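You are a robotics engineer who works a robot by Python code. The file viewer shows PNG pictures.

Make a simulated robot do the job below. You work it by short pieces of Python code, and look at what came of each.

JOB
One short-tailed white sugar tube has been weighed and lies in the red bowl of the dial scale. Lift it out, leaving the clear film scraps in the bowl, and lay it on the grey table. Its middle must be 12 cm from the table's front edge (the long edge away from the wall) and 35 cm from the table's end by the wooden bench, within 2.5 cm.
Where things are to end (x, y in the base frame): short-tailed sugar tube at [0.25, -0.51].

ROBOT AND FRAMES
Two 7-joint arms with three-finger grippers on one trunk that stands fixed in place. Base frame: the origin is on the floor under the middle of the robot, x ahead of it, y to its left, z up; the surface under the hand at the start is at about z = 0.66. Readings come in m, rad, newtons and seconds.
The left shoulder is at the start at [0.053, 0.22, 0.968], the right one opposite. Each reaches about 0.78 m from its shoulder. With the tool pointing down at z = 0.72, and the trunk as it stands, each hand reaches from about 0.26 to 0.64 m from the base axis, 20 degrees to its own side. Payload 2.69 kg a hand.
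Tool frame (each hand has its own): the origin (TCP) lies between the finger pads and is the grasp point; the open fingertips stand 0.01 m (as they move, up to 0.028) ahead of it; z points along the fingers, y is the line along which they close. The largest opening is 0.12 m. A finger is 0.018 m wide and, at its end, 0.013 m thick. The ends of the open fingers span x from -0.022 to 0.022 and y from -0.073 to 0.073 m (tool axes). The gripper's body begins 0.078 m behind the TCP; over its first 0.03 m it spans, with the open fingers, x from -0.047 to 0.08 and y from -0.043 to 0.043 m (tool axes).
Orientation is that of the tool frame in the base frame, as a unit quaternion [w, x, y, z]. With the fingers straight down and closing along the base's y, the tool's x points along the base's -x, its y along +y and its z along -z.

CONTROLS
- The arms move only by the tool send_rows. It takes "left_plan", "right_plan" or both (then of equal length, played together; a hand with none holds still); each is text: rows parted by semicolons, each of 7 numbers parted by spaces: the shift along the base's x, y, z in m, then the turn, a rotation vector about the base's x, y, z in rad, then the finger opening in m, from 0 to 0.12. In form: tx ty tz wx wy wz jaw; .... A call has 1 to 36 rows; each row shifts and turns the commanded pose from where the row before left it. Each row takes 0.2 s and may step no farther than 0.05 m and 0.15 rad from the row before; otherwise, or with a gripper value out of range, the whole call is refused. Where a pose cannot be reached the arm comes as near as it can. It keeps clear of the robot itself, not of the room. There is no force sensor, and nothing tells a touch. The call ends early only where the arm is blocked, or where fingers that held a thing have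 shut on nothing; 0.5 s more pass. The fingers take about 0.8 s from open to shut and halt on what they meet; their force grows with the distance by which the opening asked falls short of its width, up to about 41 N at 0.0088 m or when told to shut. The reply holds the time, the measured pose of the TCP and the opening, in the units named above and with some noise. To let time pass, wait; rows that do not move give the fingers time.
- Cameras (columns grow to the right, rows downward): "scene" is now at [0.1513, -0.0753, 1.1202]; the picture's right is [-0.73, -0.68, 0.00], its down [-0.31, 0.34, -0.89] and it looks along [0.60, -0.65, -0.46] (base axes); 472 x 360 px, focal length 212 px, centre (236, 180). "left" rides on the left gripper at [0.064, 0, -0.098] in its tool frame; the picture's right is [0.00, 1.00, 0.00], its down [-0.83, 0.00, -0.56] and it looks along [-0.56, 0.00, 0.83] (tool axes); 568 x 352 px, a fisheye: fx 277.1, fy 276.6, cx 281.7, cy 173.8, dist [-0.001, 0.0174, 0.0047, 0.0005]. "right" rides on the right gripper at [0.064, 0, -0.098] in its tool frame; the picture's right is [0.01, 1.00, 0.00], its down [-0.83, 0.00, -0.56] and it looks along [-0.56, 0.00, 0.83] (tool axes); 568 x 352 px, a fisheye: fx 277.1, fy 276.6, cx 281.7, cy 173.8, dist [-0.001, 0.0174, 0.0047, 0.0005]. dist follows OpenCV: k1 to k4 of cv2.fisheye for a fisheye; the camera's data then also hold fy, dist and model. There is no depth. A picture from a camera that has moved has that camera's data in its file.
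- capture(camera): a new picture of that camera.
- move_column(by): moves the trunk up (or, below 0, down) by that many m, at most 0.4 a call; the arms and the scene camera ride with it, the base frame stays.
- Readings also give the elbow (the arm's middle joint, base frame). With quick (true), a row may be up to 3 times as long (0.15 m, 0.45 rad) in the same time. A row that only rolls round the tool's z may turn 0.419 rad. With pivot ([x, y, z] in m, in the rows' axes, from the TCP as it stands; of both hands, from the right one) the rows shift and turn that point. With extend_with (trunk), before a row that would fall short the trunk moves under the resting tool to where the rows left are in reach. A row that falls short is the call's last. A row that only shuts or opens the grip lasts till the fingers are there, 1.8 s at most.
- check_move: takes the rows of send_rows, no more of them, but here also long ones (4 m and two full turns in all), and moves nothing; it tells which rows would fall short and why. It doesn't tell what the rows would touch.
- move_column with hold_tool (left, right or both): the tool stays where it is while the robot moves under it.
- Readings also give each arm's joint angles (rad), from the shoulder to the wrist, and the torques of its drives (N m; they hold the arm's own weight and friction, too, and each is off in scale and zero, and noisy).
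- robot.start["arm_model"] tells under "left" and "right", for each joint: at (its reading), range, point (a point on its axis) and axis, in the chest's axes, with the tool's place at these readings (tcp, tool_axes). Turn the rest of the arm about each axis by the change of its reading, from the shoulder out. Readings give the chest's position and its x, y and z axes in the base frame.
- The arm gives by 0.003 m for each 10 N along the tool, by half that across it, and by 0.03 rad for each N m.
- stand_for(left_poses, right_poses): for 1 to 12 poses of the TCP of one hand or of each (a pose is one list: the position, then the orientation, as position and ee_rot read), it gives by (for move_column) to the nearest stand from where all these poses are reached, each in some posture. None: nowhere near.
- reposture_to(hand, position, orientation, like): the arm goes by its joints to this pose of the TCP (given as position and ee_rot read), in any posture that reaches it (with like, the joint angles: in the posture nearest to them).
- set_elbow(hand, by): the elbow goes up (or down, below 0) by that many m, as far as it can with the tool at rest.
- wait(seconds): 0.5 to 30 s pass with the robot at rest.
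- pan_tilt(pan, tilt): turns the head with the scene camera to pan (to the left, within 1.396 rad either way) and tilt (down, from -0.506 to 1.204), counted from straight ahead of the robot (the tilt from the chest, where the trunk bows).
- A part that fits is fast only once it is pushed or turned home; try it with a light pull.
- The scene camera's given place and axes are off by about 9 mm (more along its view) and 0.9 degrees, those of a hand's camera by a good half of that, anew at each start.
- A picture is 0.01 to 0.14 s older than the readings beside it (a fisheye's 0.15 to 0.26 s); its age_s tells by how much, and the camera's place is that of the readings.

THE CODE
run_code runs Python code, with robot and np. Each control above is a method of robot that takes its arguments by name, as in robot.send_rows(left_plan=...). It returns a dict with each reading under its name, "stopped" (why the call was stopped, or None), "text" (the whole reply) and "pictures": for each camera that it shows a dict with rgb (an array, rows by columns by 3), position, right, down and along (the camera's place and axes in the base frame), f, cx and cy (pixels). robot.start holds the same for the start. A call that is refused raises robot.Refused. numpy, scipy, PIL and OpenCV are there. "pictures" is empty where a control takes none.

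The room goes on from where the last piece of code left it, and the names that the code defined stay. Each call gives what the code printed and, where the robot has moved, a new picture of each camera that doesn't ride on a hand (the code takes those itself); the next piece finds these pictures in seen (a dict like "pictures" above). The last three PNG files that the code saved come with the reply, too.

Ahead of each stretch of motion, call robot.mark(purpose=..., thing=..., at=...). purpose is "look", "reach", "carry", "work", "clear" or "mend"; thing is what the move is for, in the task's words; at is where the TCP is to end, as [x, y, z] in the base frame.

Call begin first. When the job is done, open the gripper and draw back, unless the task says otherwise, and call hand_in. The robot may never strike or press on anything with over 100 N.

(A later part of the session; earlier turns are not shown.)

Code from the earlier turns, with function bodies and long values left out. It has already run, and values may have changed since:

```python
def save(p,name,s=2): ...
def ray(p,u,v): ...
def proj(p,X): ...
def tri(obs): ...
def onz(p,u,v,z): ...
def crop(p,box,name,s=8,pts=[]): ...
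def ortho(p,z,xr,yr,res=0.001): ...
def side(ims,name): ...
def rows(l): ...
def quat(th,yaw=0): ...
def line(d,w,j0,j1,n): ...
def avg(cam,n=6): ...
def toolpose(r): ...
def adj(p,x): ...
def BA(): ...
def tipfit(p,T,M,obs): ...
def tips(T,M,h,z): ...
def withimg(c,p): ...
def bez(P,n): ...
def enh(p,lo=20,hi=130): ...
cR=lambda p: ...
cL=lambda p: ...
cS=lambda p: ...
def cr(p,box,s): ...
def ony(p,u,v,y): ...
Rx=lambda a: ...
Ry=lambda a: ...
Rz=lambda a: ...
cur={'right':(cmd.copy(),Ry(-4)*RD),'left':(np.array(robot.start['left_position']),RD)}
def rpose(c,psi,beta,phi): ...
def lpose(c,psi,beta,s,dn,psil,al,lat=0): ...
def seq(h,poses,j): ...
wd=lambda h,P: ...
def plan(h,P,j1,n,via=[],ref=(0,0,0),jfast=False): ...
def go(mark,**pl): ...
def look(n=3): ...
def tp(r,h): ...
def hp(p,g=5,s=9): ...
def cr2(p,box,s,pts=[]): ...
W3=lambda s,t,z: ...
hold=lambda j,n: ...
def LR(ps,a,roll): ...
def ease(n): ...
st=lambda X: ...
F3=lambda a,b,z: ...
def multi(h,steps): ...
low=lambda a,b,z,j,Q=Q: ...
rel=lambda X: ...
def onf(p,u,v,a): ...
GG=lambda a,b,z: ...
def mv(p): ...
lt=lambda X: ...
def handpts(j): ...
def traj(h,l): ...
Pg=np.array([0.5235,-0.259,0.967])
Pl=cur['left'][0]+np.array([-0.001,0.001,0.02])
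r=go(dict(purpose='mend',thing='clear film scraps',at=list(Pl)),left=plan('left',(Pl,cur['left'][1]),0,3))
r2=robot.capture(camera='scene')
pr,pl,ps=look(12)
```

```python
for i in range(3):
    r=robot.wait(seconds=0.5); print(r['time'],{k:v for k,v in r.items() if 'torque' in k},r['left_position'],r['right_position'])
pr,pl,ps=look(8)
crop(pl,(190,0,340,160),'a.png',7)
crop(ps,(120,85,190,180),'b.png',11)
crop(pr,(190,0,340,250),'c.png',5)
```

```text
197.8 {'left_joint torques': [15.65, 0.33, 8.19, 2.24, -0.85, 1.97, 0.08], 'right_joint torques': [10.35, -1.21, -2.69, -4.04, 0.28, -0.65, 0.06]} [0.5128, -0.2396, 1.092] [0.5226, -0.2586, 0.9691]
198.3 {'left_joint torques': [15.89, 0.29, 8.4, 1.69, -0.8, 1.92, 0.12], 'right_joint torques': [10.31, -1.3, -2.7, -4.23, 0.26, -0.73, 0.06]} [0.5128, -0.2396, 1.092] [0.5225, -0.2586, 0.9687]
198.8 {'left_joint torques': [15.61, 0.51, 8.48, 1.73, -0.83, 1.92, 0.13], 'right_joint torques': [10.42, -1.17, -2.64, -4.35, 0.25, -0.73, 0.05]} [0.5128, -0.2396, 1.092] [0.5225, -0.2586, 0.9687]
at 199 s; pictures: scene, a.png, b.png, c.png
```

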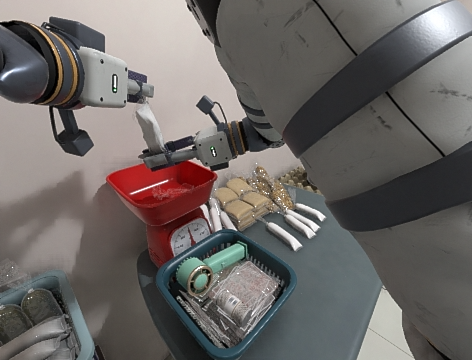

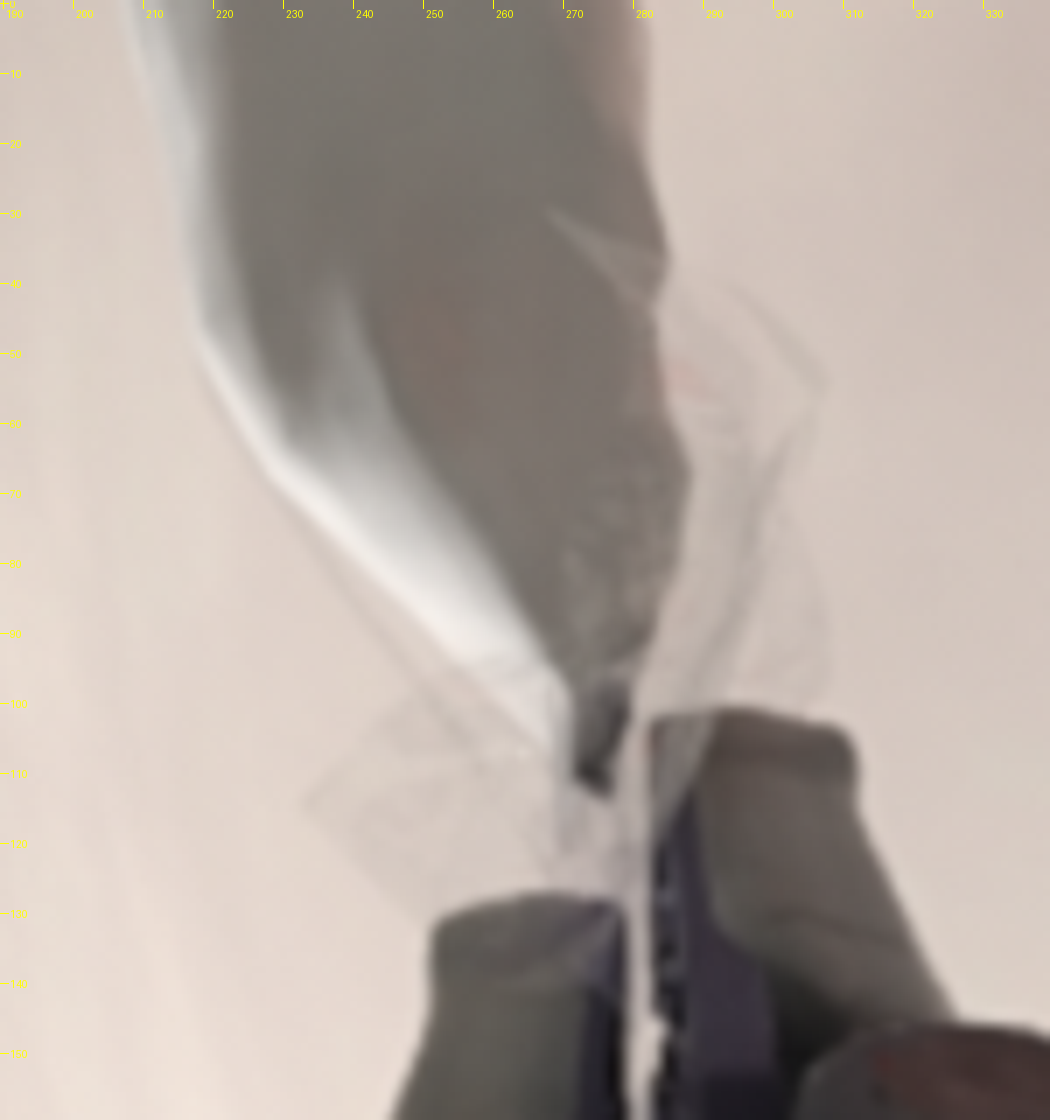

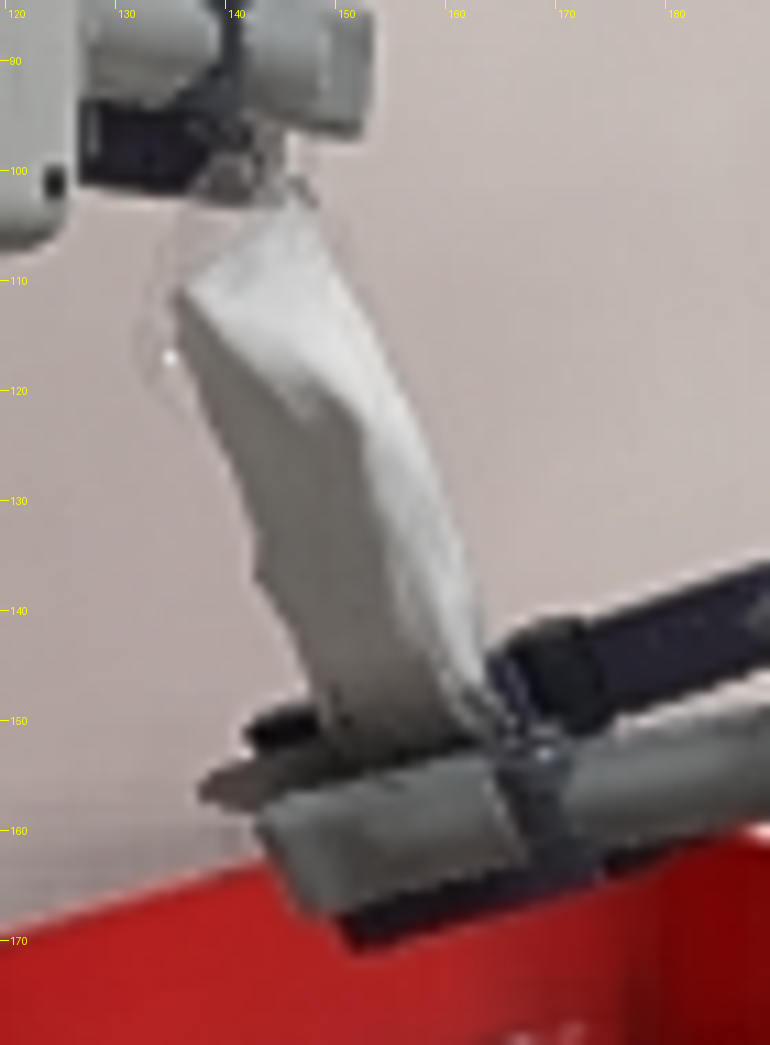

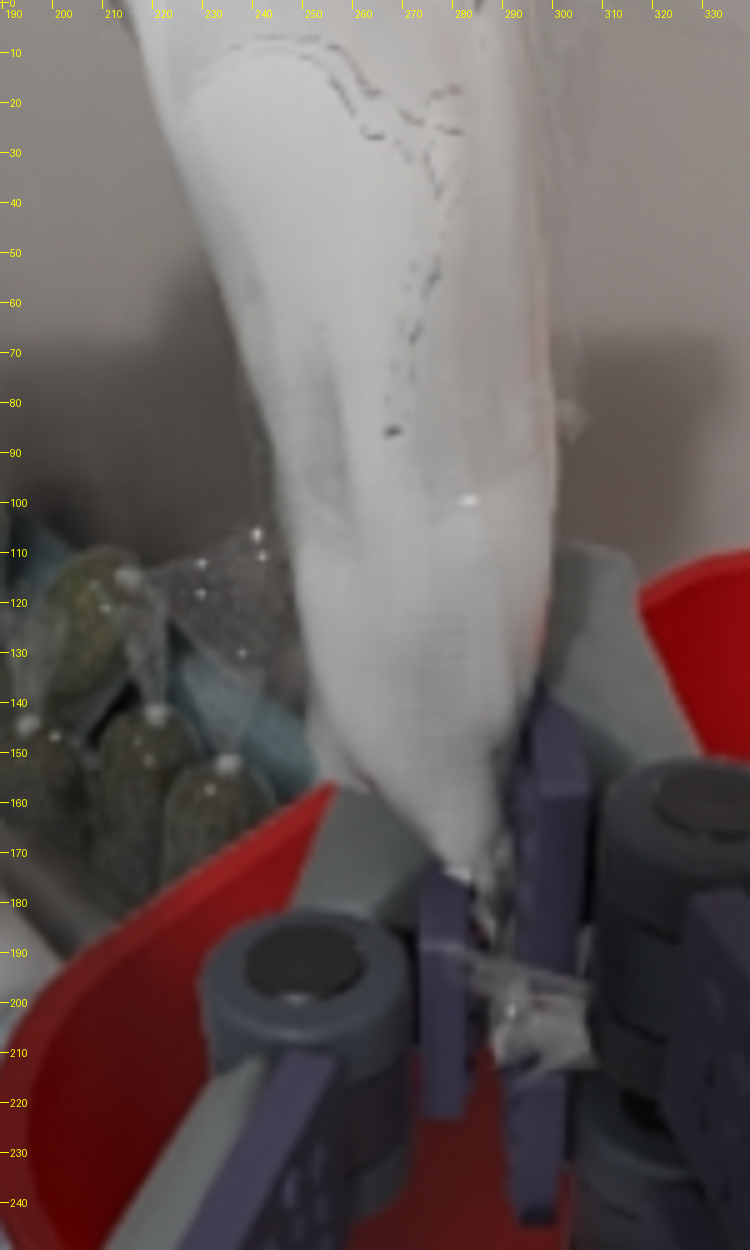

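```python
Pl=cur['left'][0]+np.array([0.001,-0.001,-0.02])
lr=hold(0,3)+plan('left',(Pl,cur['left'][1]),0,4)
r=go(dict(purpose='mend',thing='short-tailed sugar tube',at=list(Pl)),left=lr,right=hold(0.04,7))
pr,pl,ps=look(6)
save(pr,'R45.png',2); save(pl,'L45.png',2); crop(ps,(110,80,230,200),'S45.png',8)
print({k:v for k,v in r.items() if 'torque' in k})
```

```text
every row is in reach
left [ 0.5144 -0.2419  1.0717] [0.5158, -0.2417, 1.0728] [0.595, 0.409, 0.645, -0.248] 0.0013 [2.035, -0.094, 2.096, 1.412, -2.377, -0.85, 0.44]
right [ 0.5235 -0.259   0.967 ] [0.523, -0.2591, 0.9671] [-0.233, 0.732, 0.307, 0.562] 0.0402 [2.875, -0.105, -0.831, 1.88, 1.89, -1.698, 0.841]
stopped None 203.8 [0.035, 0.0006, 0.9767]
{'left_joint torques': [13.63, 0.52, 7.01, 1.66, -0.6, 1.22, 0.11], 'right_joint torques': [12.03, -1.2, -3.13, -4.73, 0.67, -1.33, 0.07]}
at 204 s; pictures: scene, R45.png, L45.png, S45.png
```

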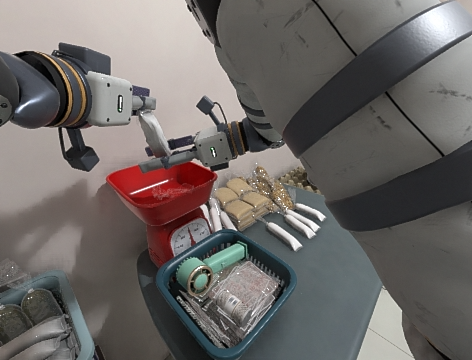

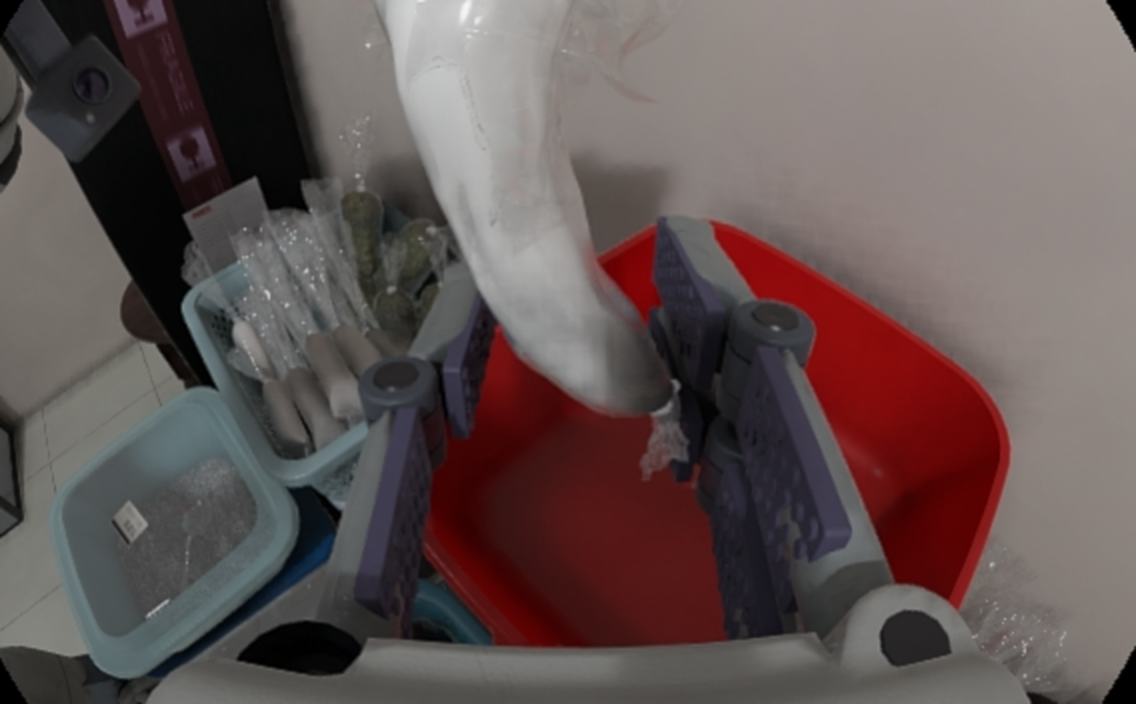

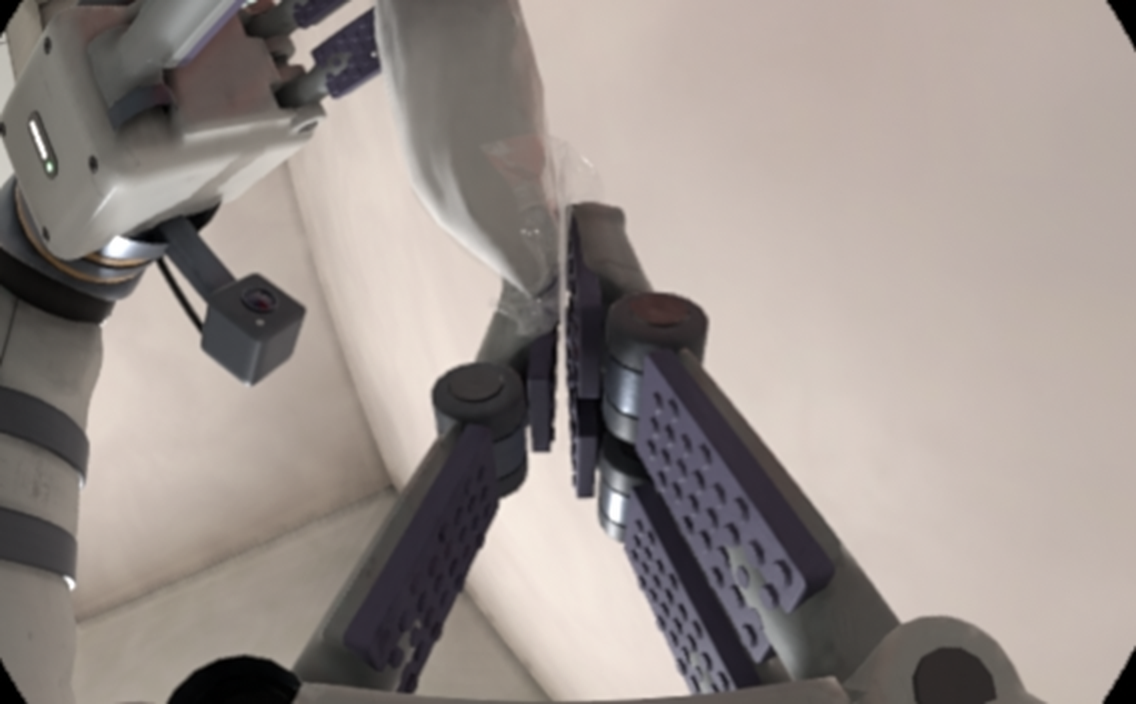

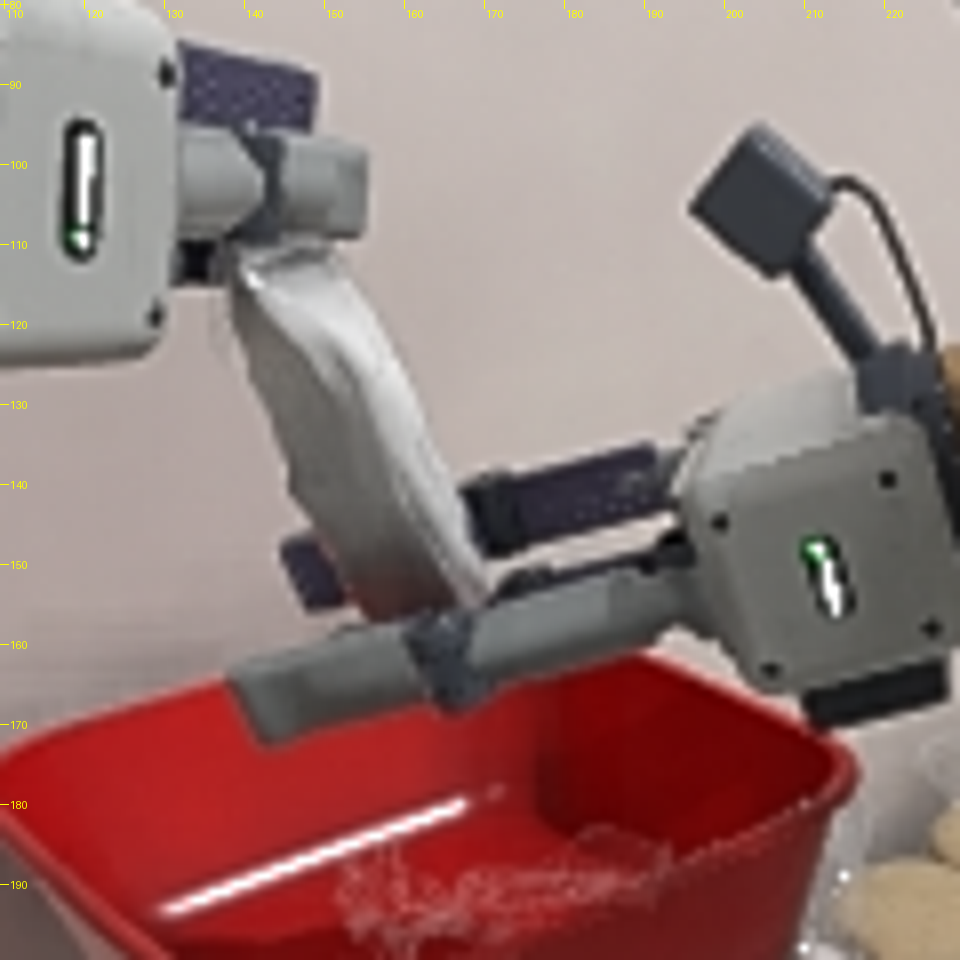

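```python
r=go(dict(purpose='mend',thing='short-tailed sugar tube',at=list(Pg)),right=hold(0.072,1))
pr,pl,ps=look(6)
save(pr,'R46.png',2); save(pl,'L46.png',2); crop(ps,(110,80,230,200),'S46.png',8)
print({k:v for k,v in r.items() if 'torque' in k})
```

```text
every row is in reach
left [ 0.5144 -0.2419  1.0717] [0.5157, -0.2418, 1.0729] [0.595, 0.41, 0.646, -0.248] 0.0013 [2.035, -0.094, 2.096, 1.412, -2.377, -0.85, 0.438]
right [ 0.5235 -0.259   0.967 ] [0.523, -0.2591, 0.9669] [-0.234, 0.732, 0.307, 0.562] 0.072 [2.875, -0.103, -0.829, 1.88, 1.89, -1.698, 0.843]
stopped None 207.2 [0.035, 0.0006, 0.9767]
{'left_joint torques': [14.08, -0.16, 7.17, 1.51, -0.66, 1.13, 0.09], 'right_joint torques': [11.95, -1.08, -3.14, -4.78, 0.64, -1.27, 0.05]}
at 208 s; pictures: scene, R46.png, L46.png, S46.png
```

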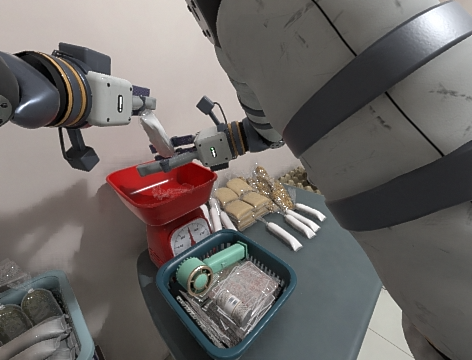

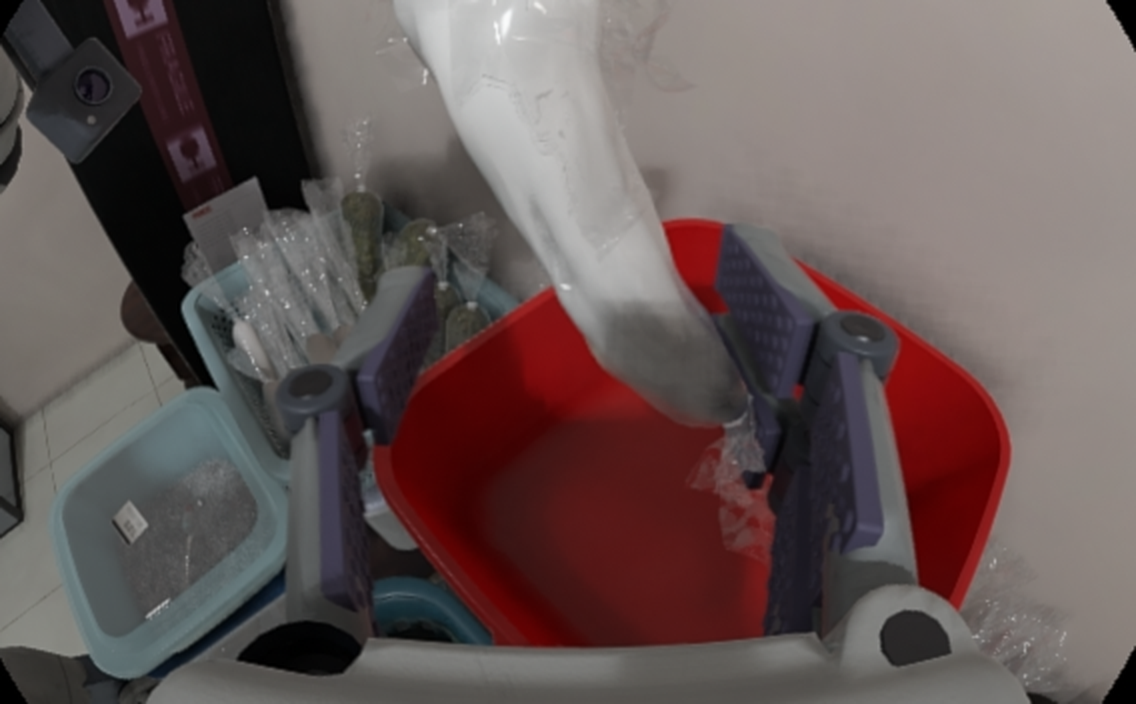

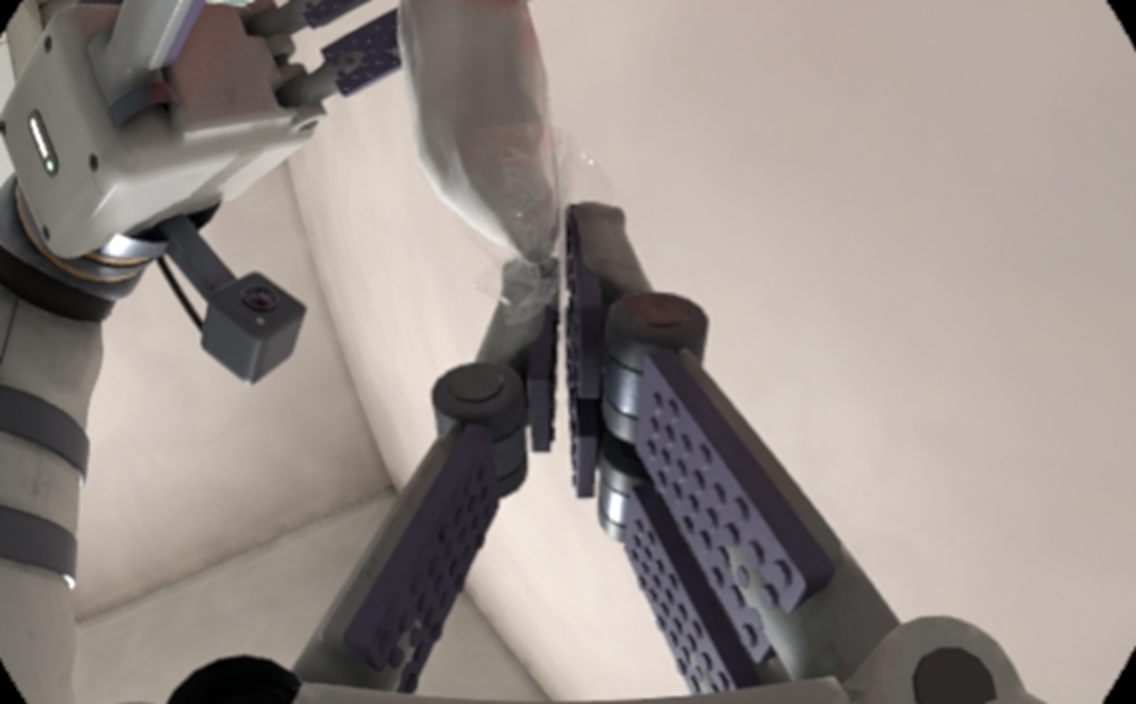

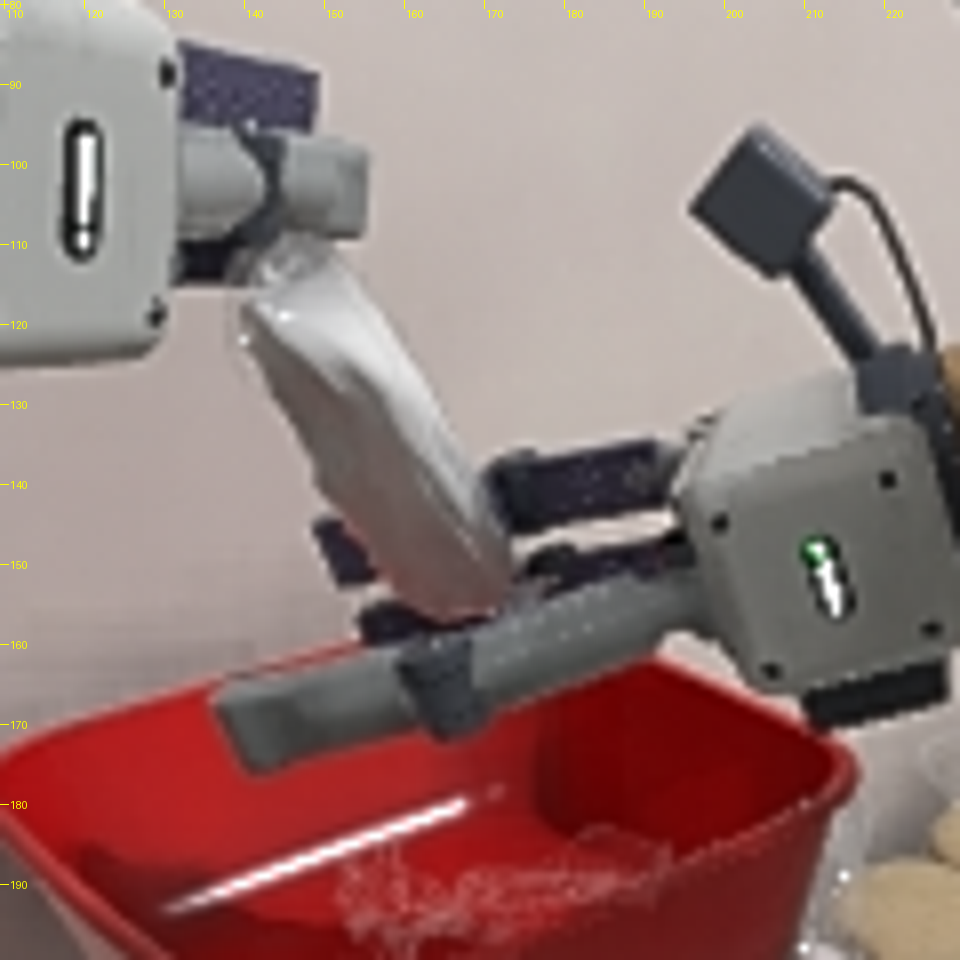

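```python
pr,pl,ps=look(12)
q=dict(pr); q['rgb']=np.clip((pr['rgb']/255.)**0.6*330,0,255).astype('u1')
crop(q,(310,130,430,280),'a.png',8)
crop(hp(pr,9,5),(180,0,400,220),'c.png',5)
crop(pl,(190,30,340,190),'b.png',7)
pr46,pl46,ps46=pr,pl,ps
```

```text
at 211 s; pictures: a.png, c.png, b.png
```

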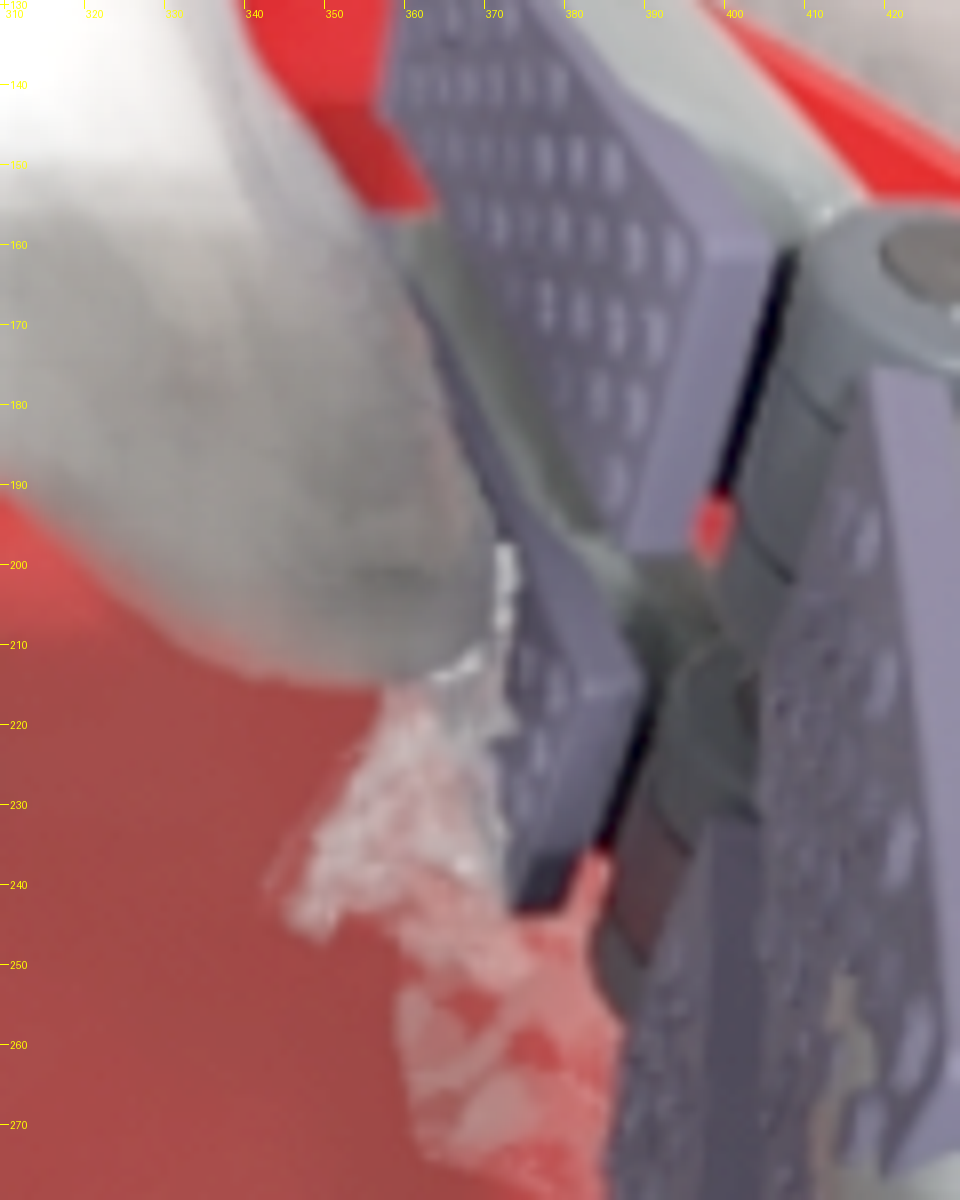

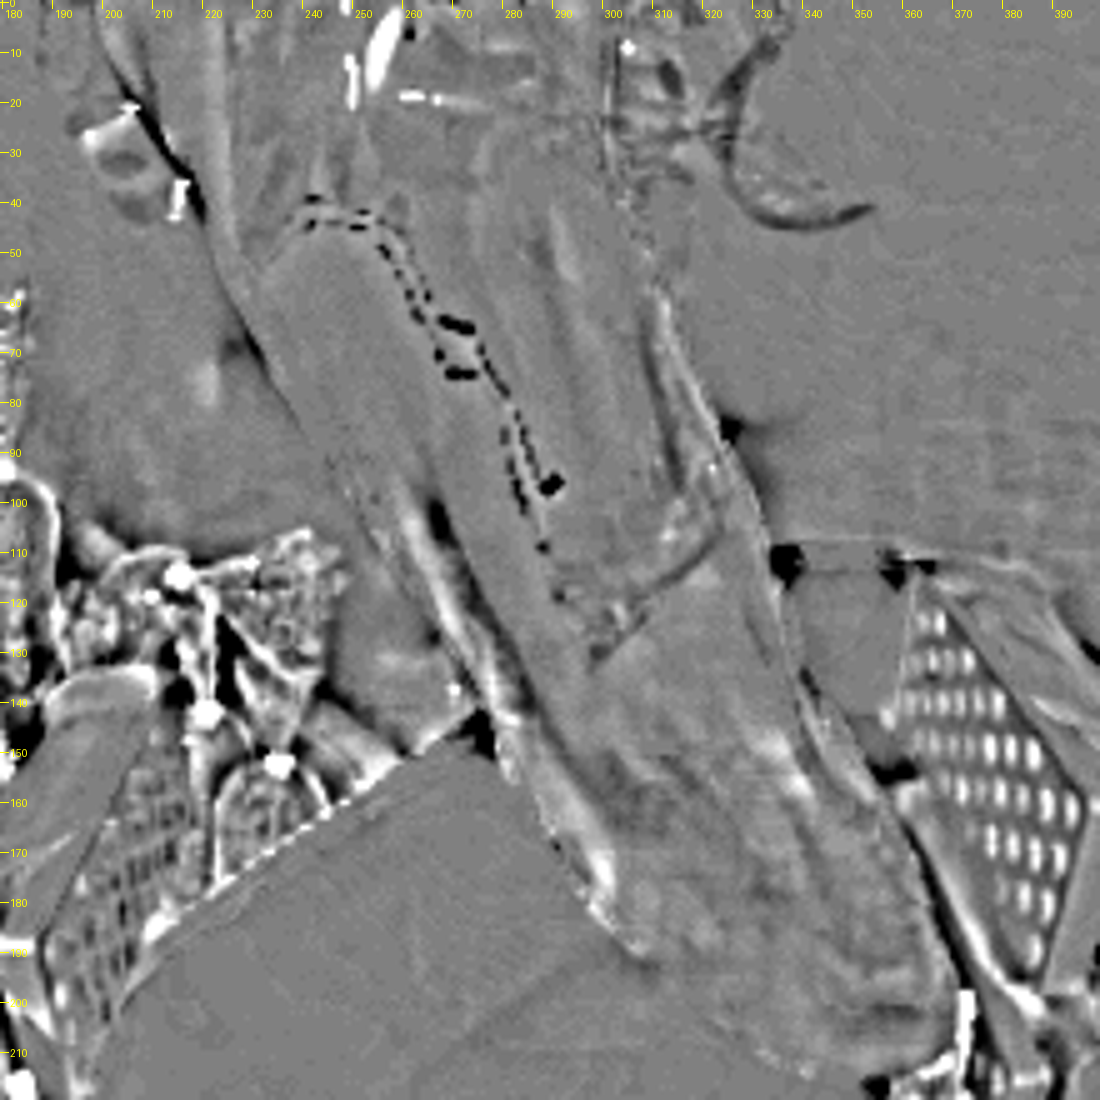

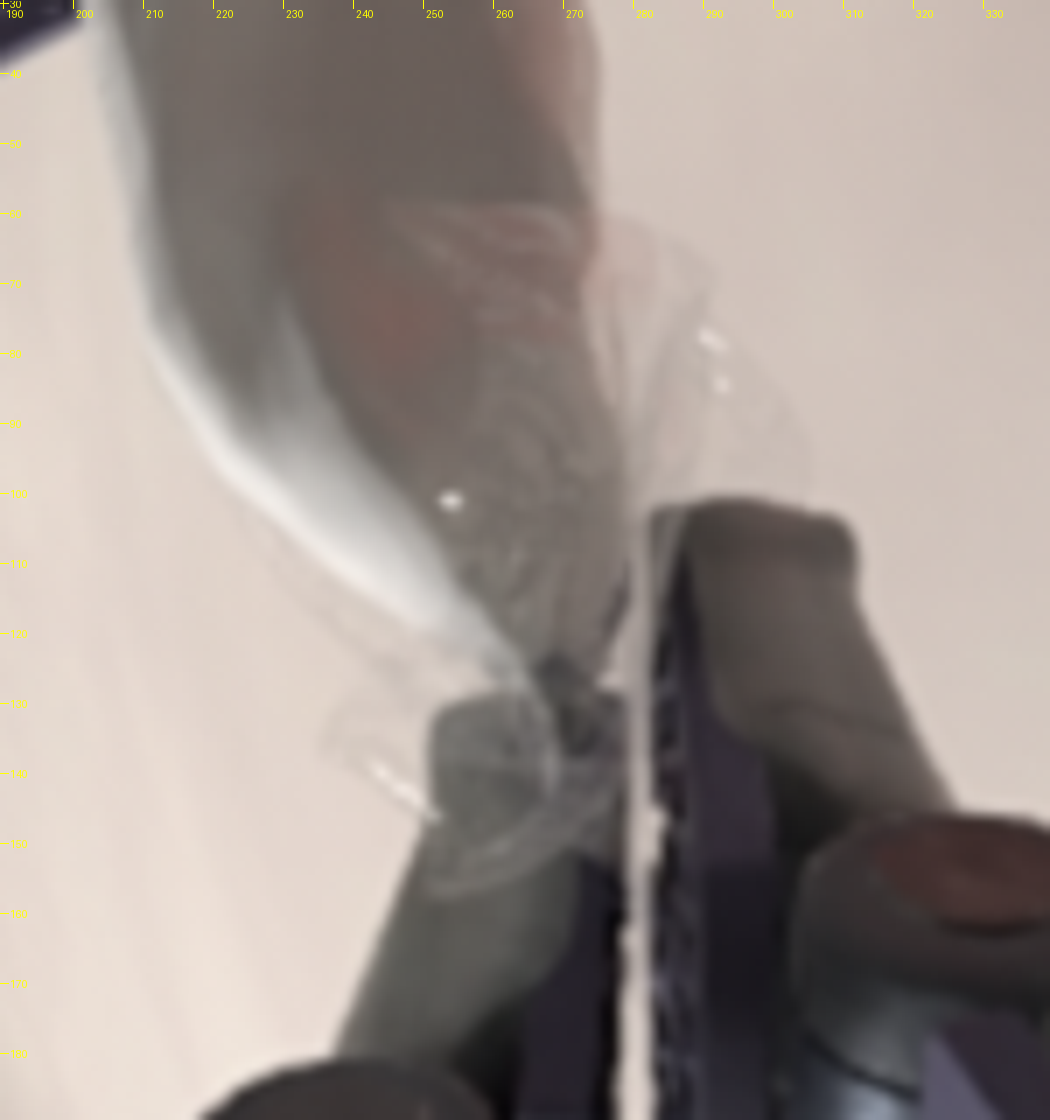

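```python
Pl=cur['left'][0]+np.array([-0.003,0.004,0.028])
r=go(dict(purpose='mend',thing='short-tailed sugar tube',at=list(Pl)),left=plan('left',(Pl,cur['left'][1]),0,5))
print({k:v for k,v in r.items() if 'torque' in k})
pr,pl,ps=look(4)
save(pr,'R47.png',2); save(pl,'L47.png',2); crop(ps,(110,70,230,190),'S47.png',8)
```

```text
every row is in reach
left [ 0.5114 -0.2379  1.0997] [0.512, -0.2367, 1.1014] [0.595, 0.41, 0.646, -0.247] 0.0013 [2.096, -0.108, 2.142, 1.377, -2.316, -0.888, 0.4]
right [ 0.5235 -0.259   0.967 ] [0.5229, -0.2591, 0.9673] [-0.234, 0.731, 0.307, 0.562] 0.072 [2.878, -0.105, -0.831, 1.88, 1.89, -1.698, 0.845]
stopped None 214.1 [0.0353, -0.0002, 0.9759]
{'left_joint torques': [14.65, 0.34, 7.49, 1.33, -0.73, 1.28, 0.15], 'right_joint torques': [11.12, -1.23, -3.02, -4.54, 0.59, -1.06, 0.03]}
at 214 s; pictures: scene, R47.png, L47.png, S47.png
```

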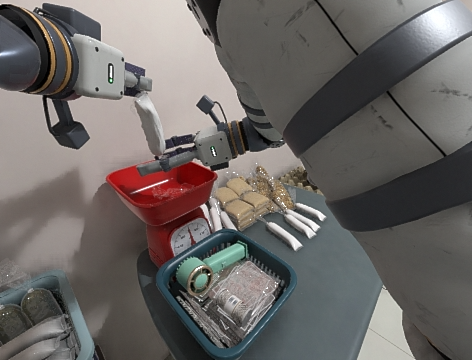

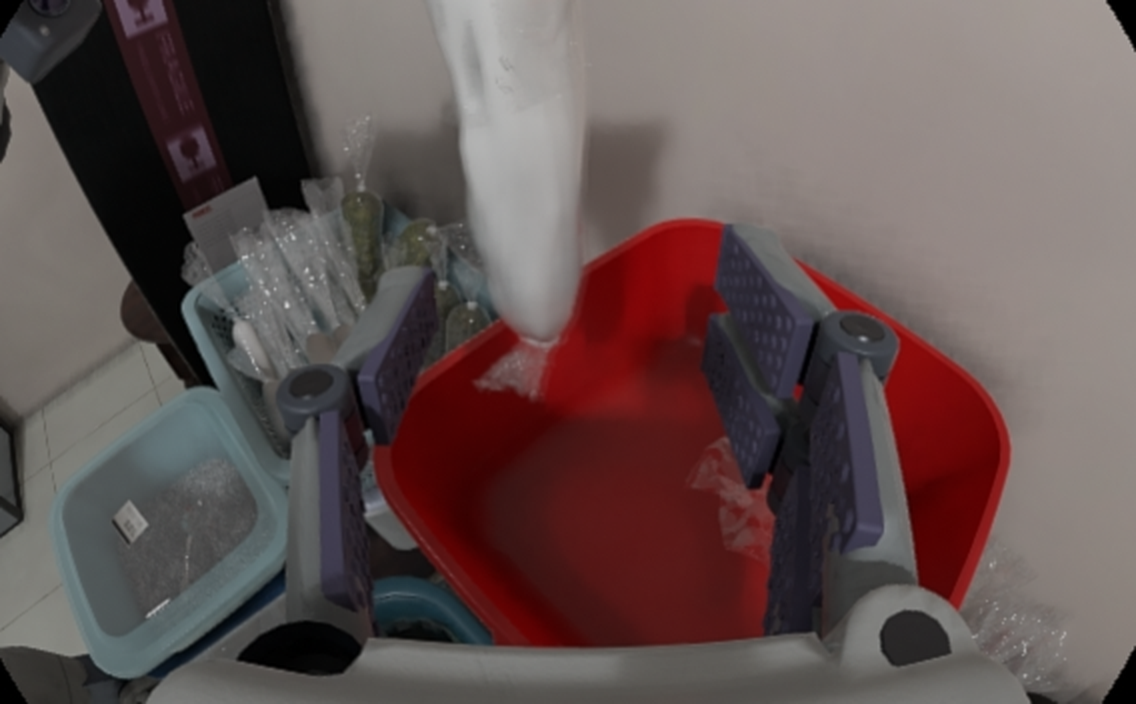

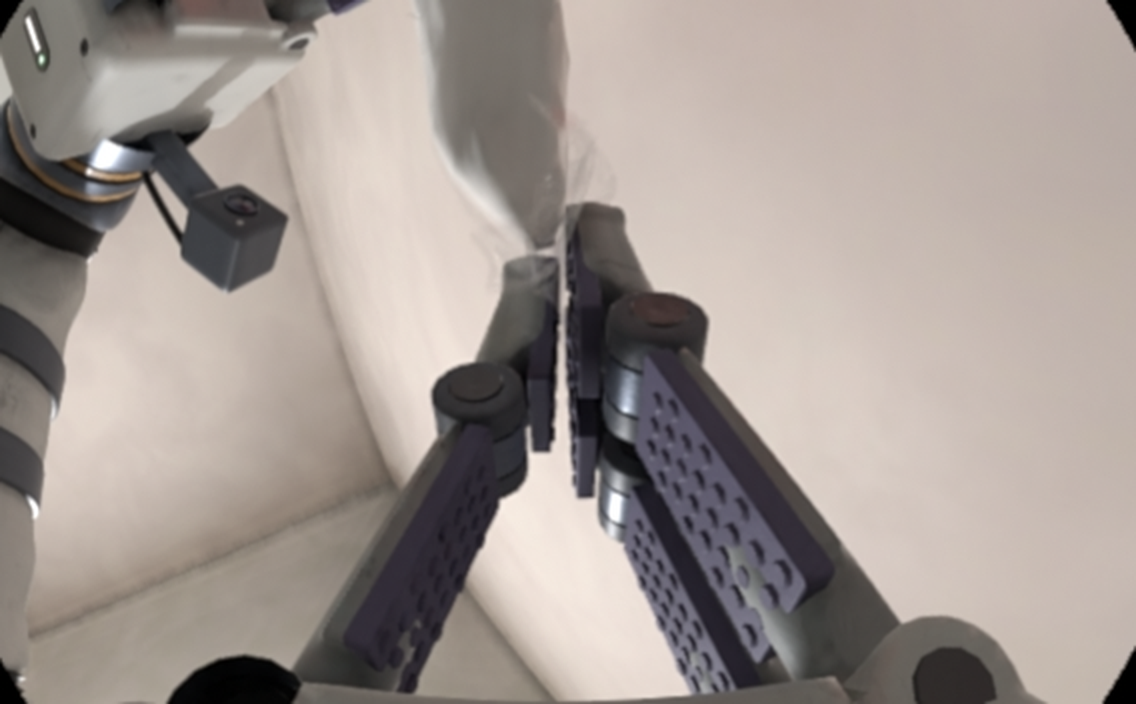

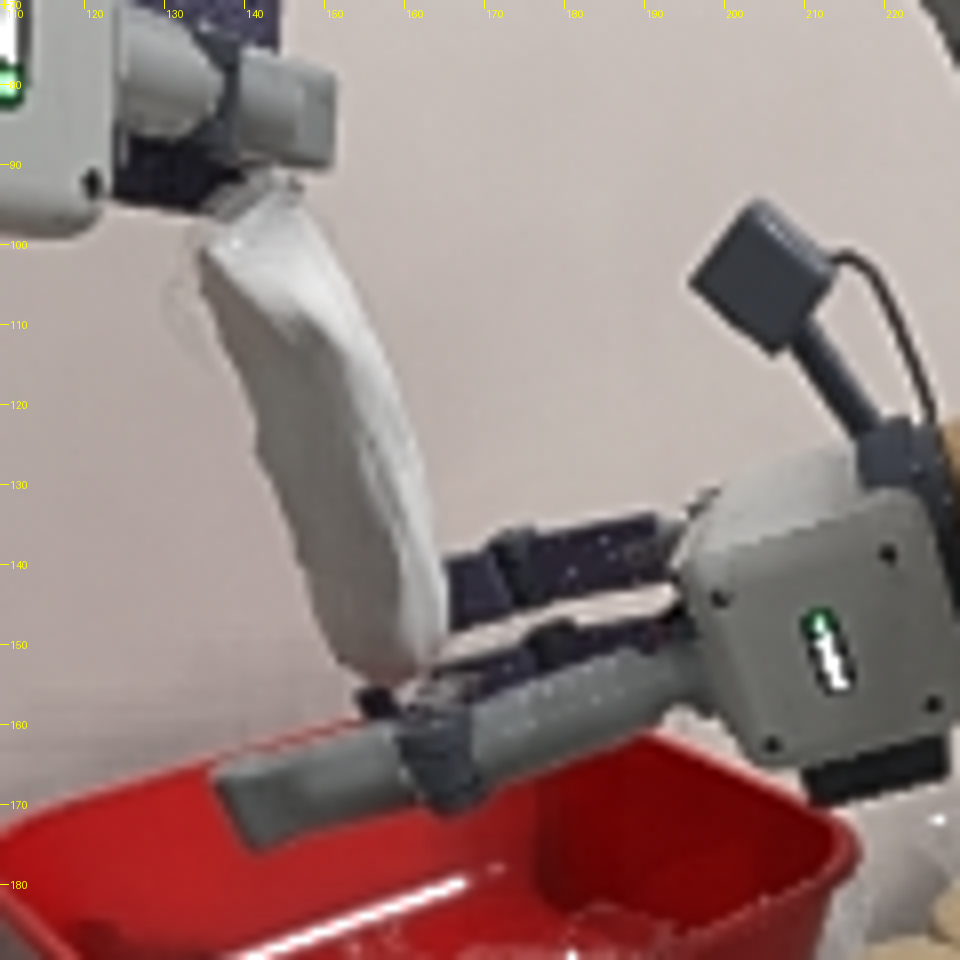

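```python
Pl=np.array([0.5150,-0.2430,1.070])
lr=plan('left',(Pl,cur['left'][1]),0,6)+hold(0,4)
rr=plan('right',cur['right'],0.04,6)+hold(0.03,1)+hold(0.02,1)+hold(0.012,2)
r=go(dict(purpose='mend',thing='short-tailed sugar tube',at=list(Pg)),left=lr,right=rr)
print({k:v for k,v in r.items() if 'torque' in k})
pr,pl,ps=look(4)
save(pr,'R48.png',2); save(pl,'L48.png',2); crop(ps,(110,70,230,190),'S48.png',8)
```

```text
every row is in reach
left [ 0.515 -0.243  1.07 ] [0.515, -0.2415, 1.0717] [0.594, 0.411, 0.646, -0.247] 0.0013 [2.037, -0.096, 2.096, 1.412, -2.377, -0.85, 0.438]
right [ 0.5235 -0.259   0.967 ] [0.5231, -0.2591, 0.9669] [-0.234, 0.732, 0.307, 0.561] 0.0121 [2.878, -0.105, -0.831, 1.88, 1.888, -1.698, 0.845]
stopped None 219.8 [0.0354, -0.0002, 0.9759]
{'left_joint torques': [14.55, 0.16, 7.51, 1.81, -0.7, 1.4, 0.09], 'right_joint torques': [11.51, -1.3, -3.2, -4.44, 0.57, -1.1, 0.11]}
at 220 s; pictures: scene, R48.png, L48.png, S48.png
```

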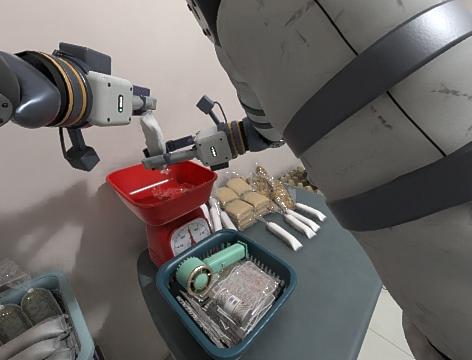

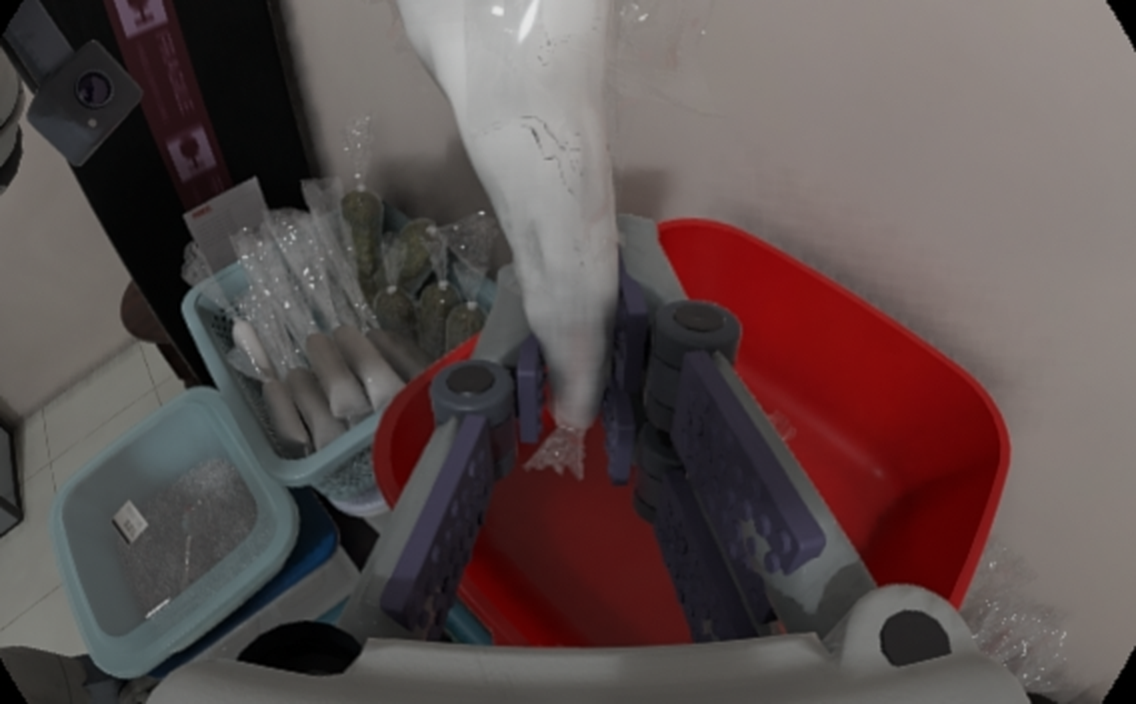

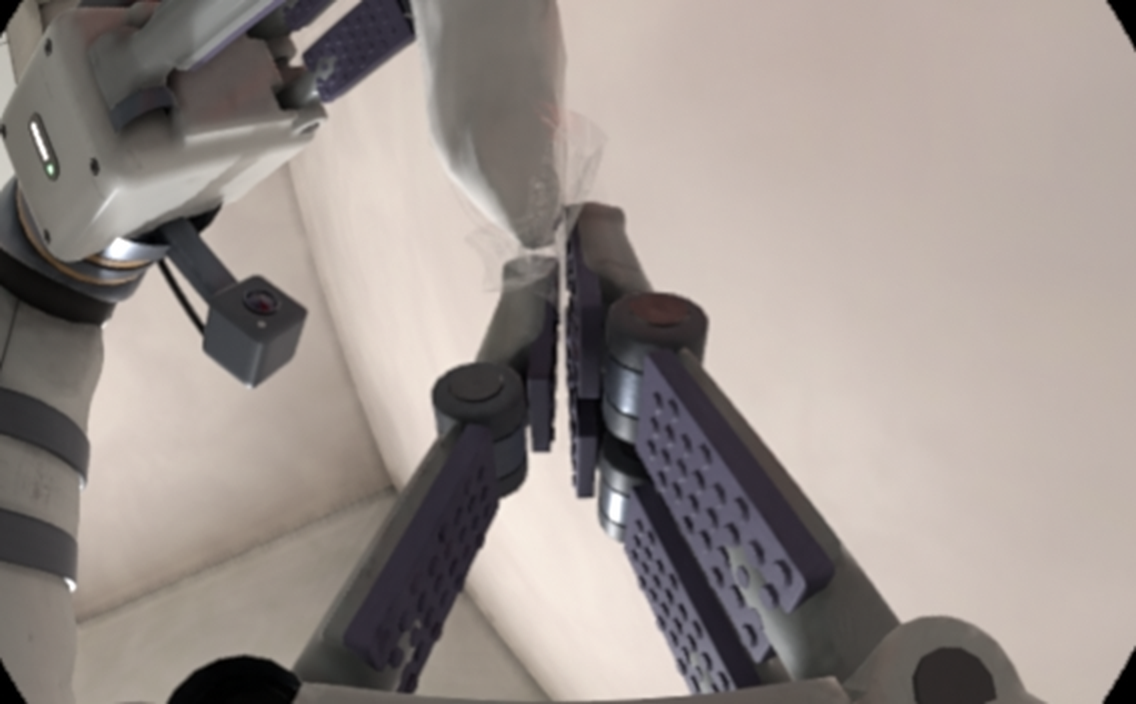

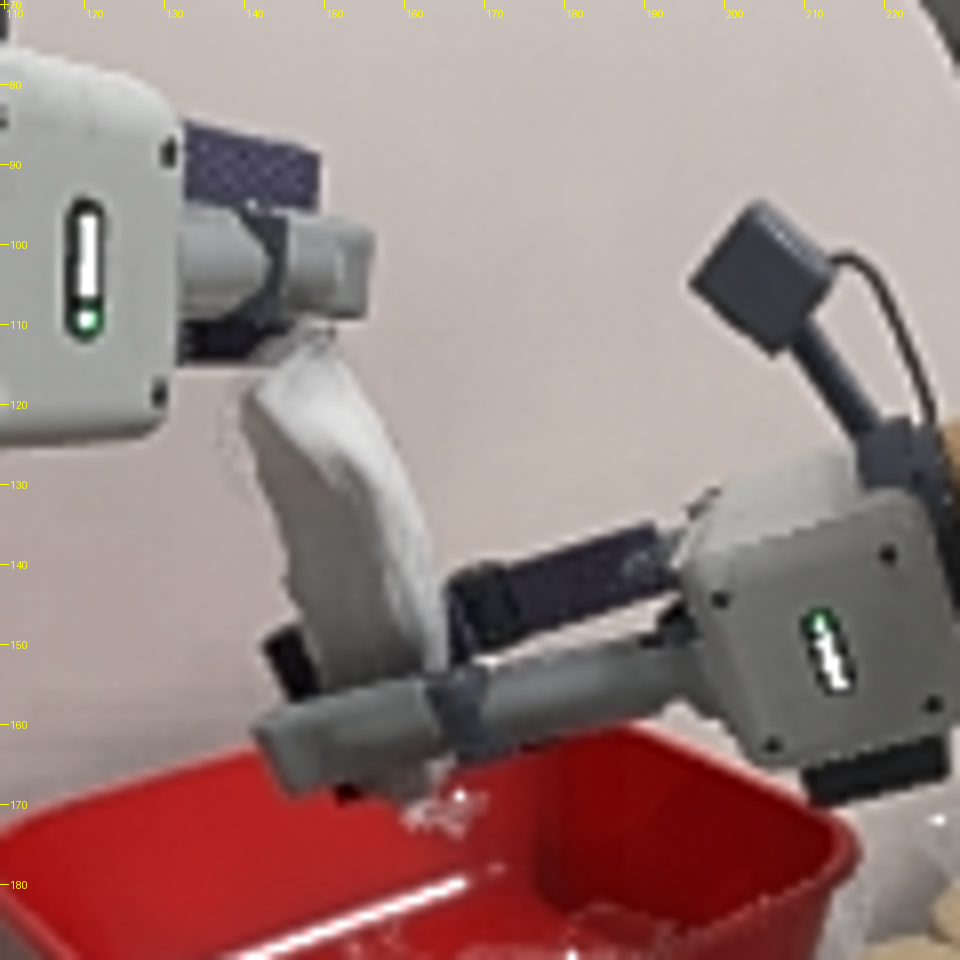

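```python
lr=hold(0,3)+hold(0.012,1)+hold(0.025,1)+hold(0.04,1)+hold(0.05,2)
rr=hold(0.0089,8)
r=go(dict(purpose='mend',thing='clear film scraps',at=list(Pl)),left=lr,right=rr)
print({k:v for k,v in r.items() if 'torque' in k})
pr,pl,ps=look(6)
save(pr,'R49.png',2); save(pl,'L49.png',2); crop(ps,(110,70,230,190),'S49.png',8)
```

```text
every row is in reach
left [ 0.515 -0.243  1.07 ] [0.5152, -0.2415, 1.0717] [0.594, 0.411, 0.646, -0.247] 0.05 [2.037, -0.096, 2.096, 1.41, -2.377, -0.85, 0.438]
right [ 0.5235 -0.259   0.967 ] [0.5231, -0.2591, 0.9668] [-0.234, 0.732, 0.307, 0.561] 0.0092 [2.878, -0.105, -0.831, 1.88, 1.89, -1.698, 0.845]
stopped None 225.4 [0.0354, -0.0002, 0.9759]
{'left_joint torques': [14.67, -0.23, 7.14, 1.82, -0.65, 1.25, 0.05], 'right_joint torques': [11.82, -1.19, -3.3, -4.66, 0.64, -1.19, 0.09]}
at 226 s; pictures: scene, R49.png, L49.png, S49.png
```

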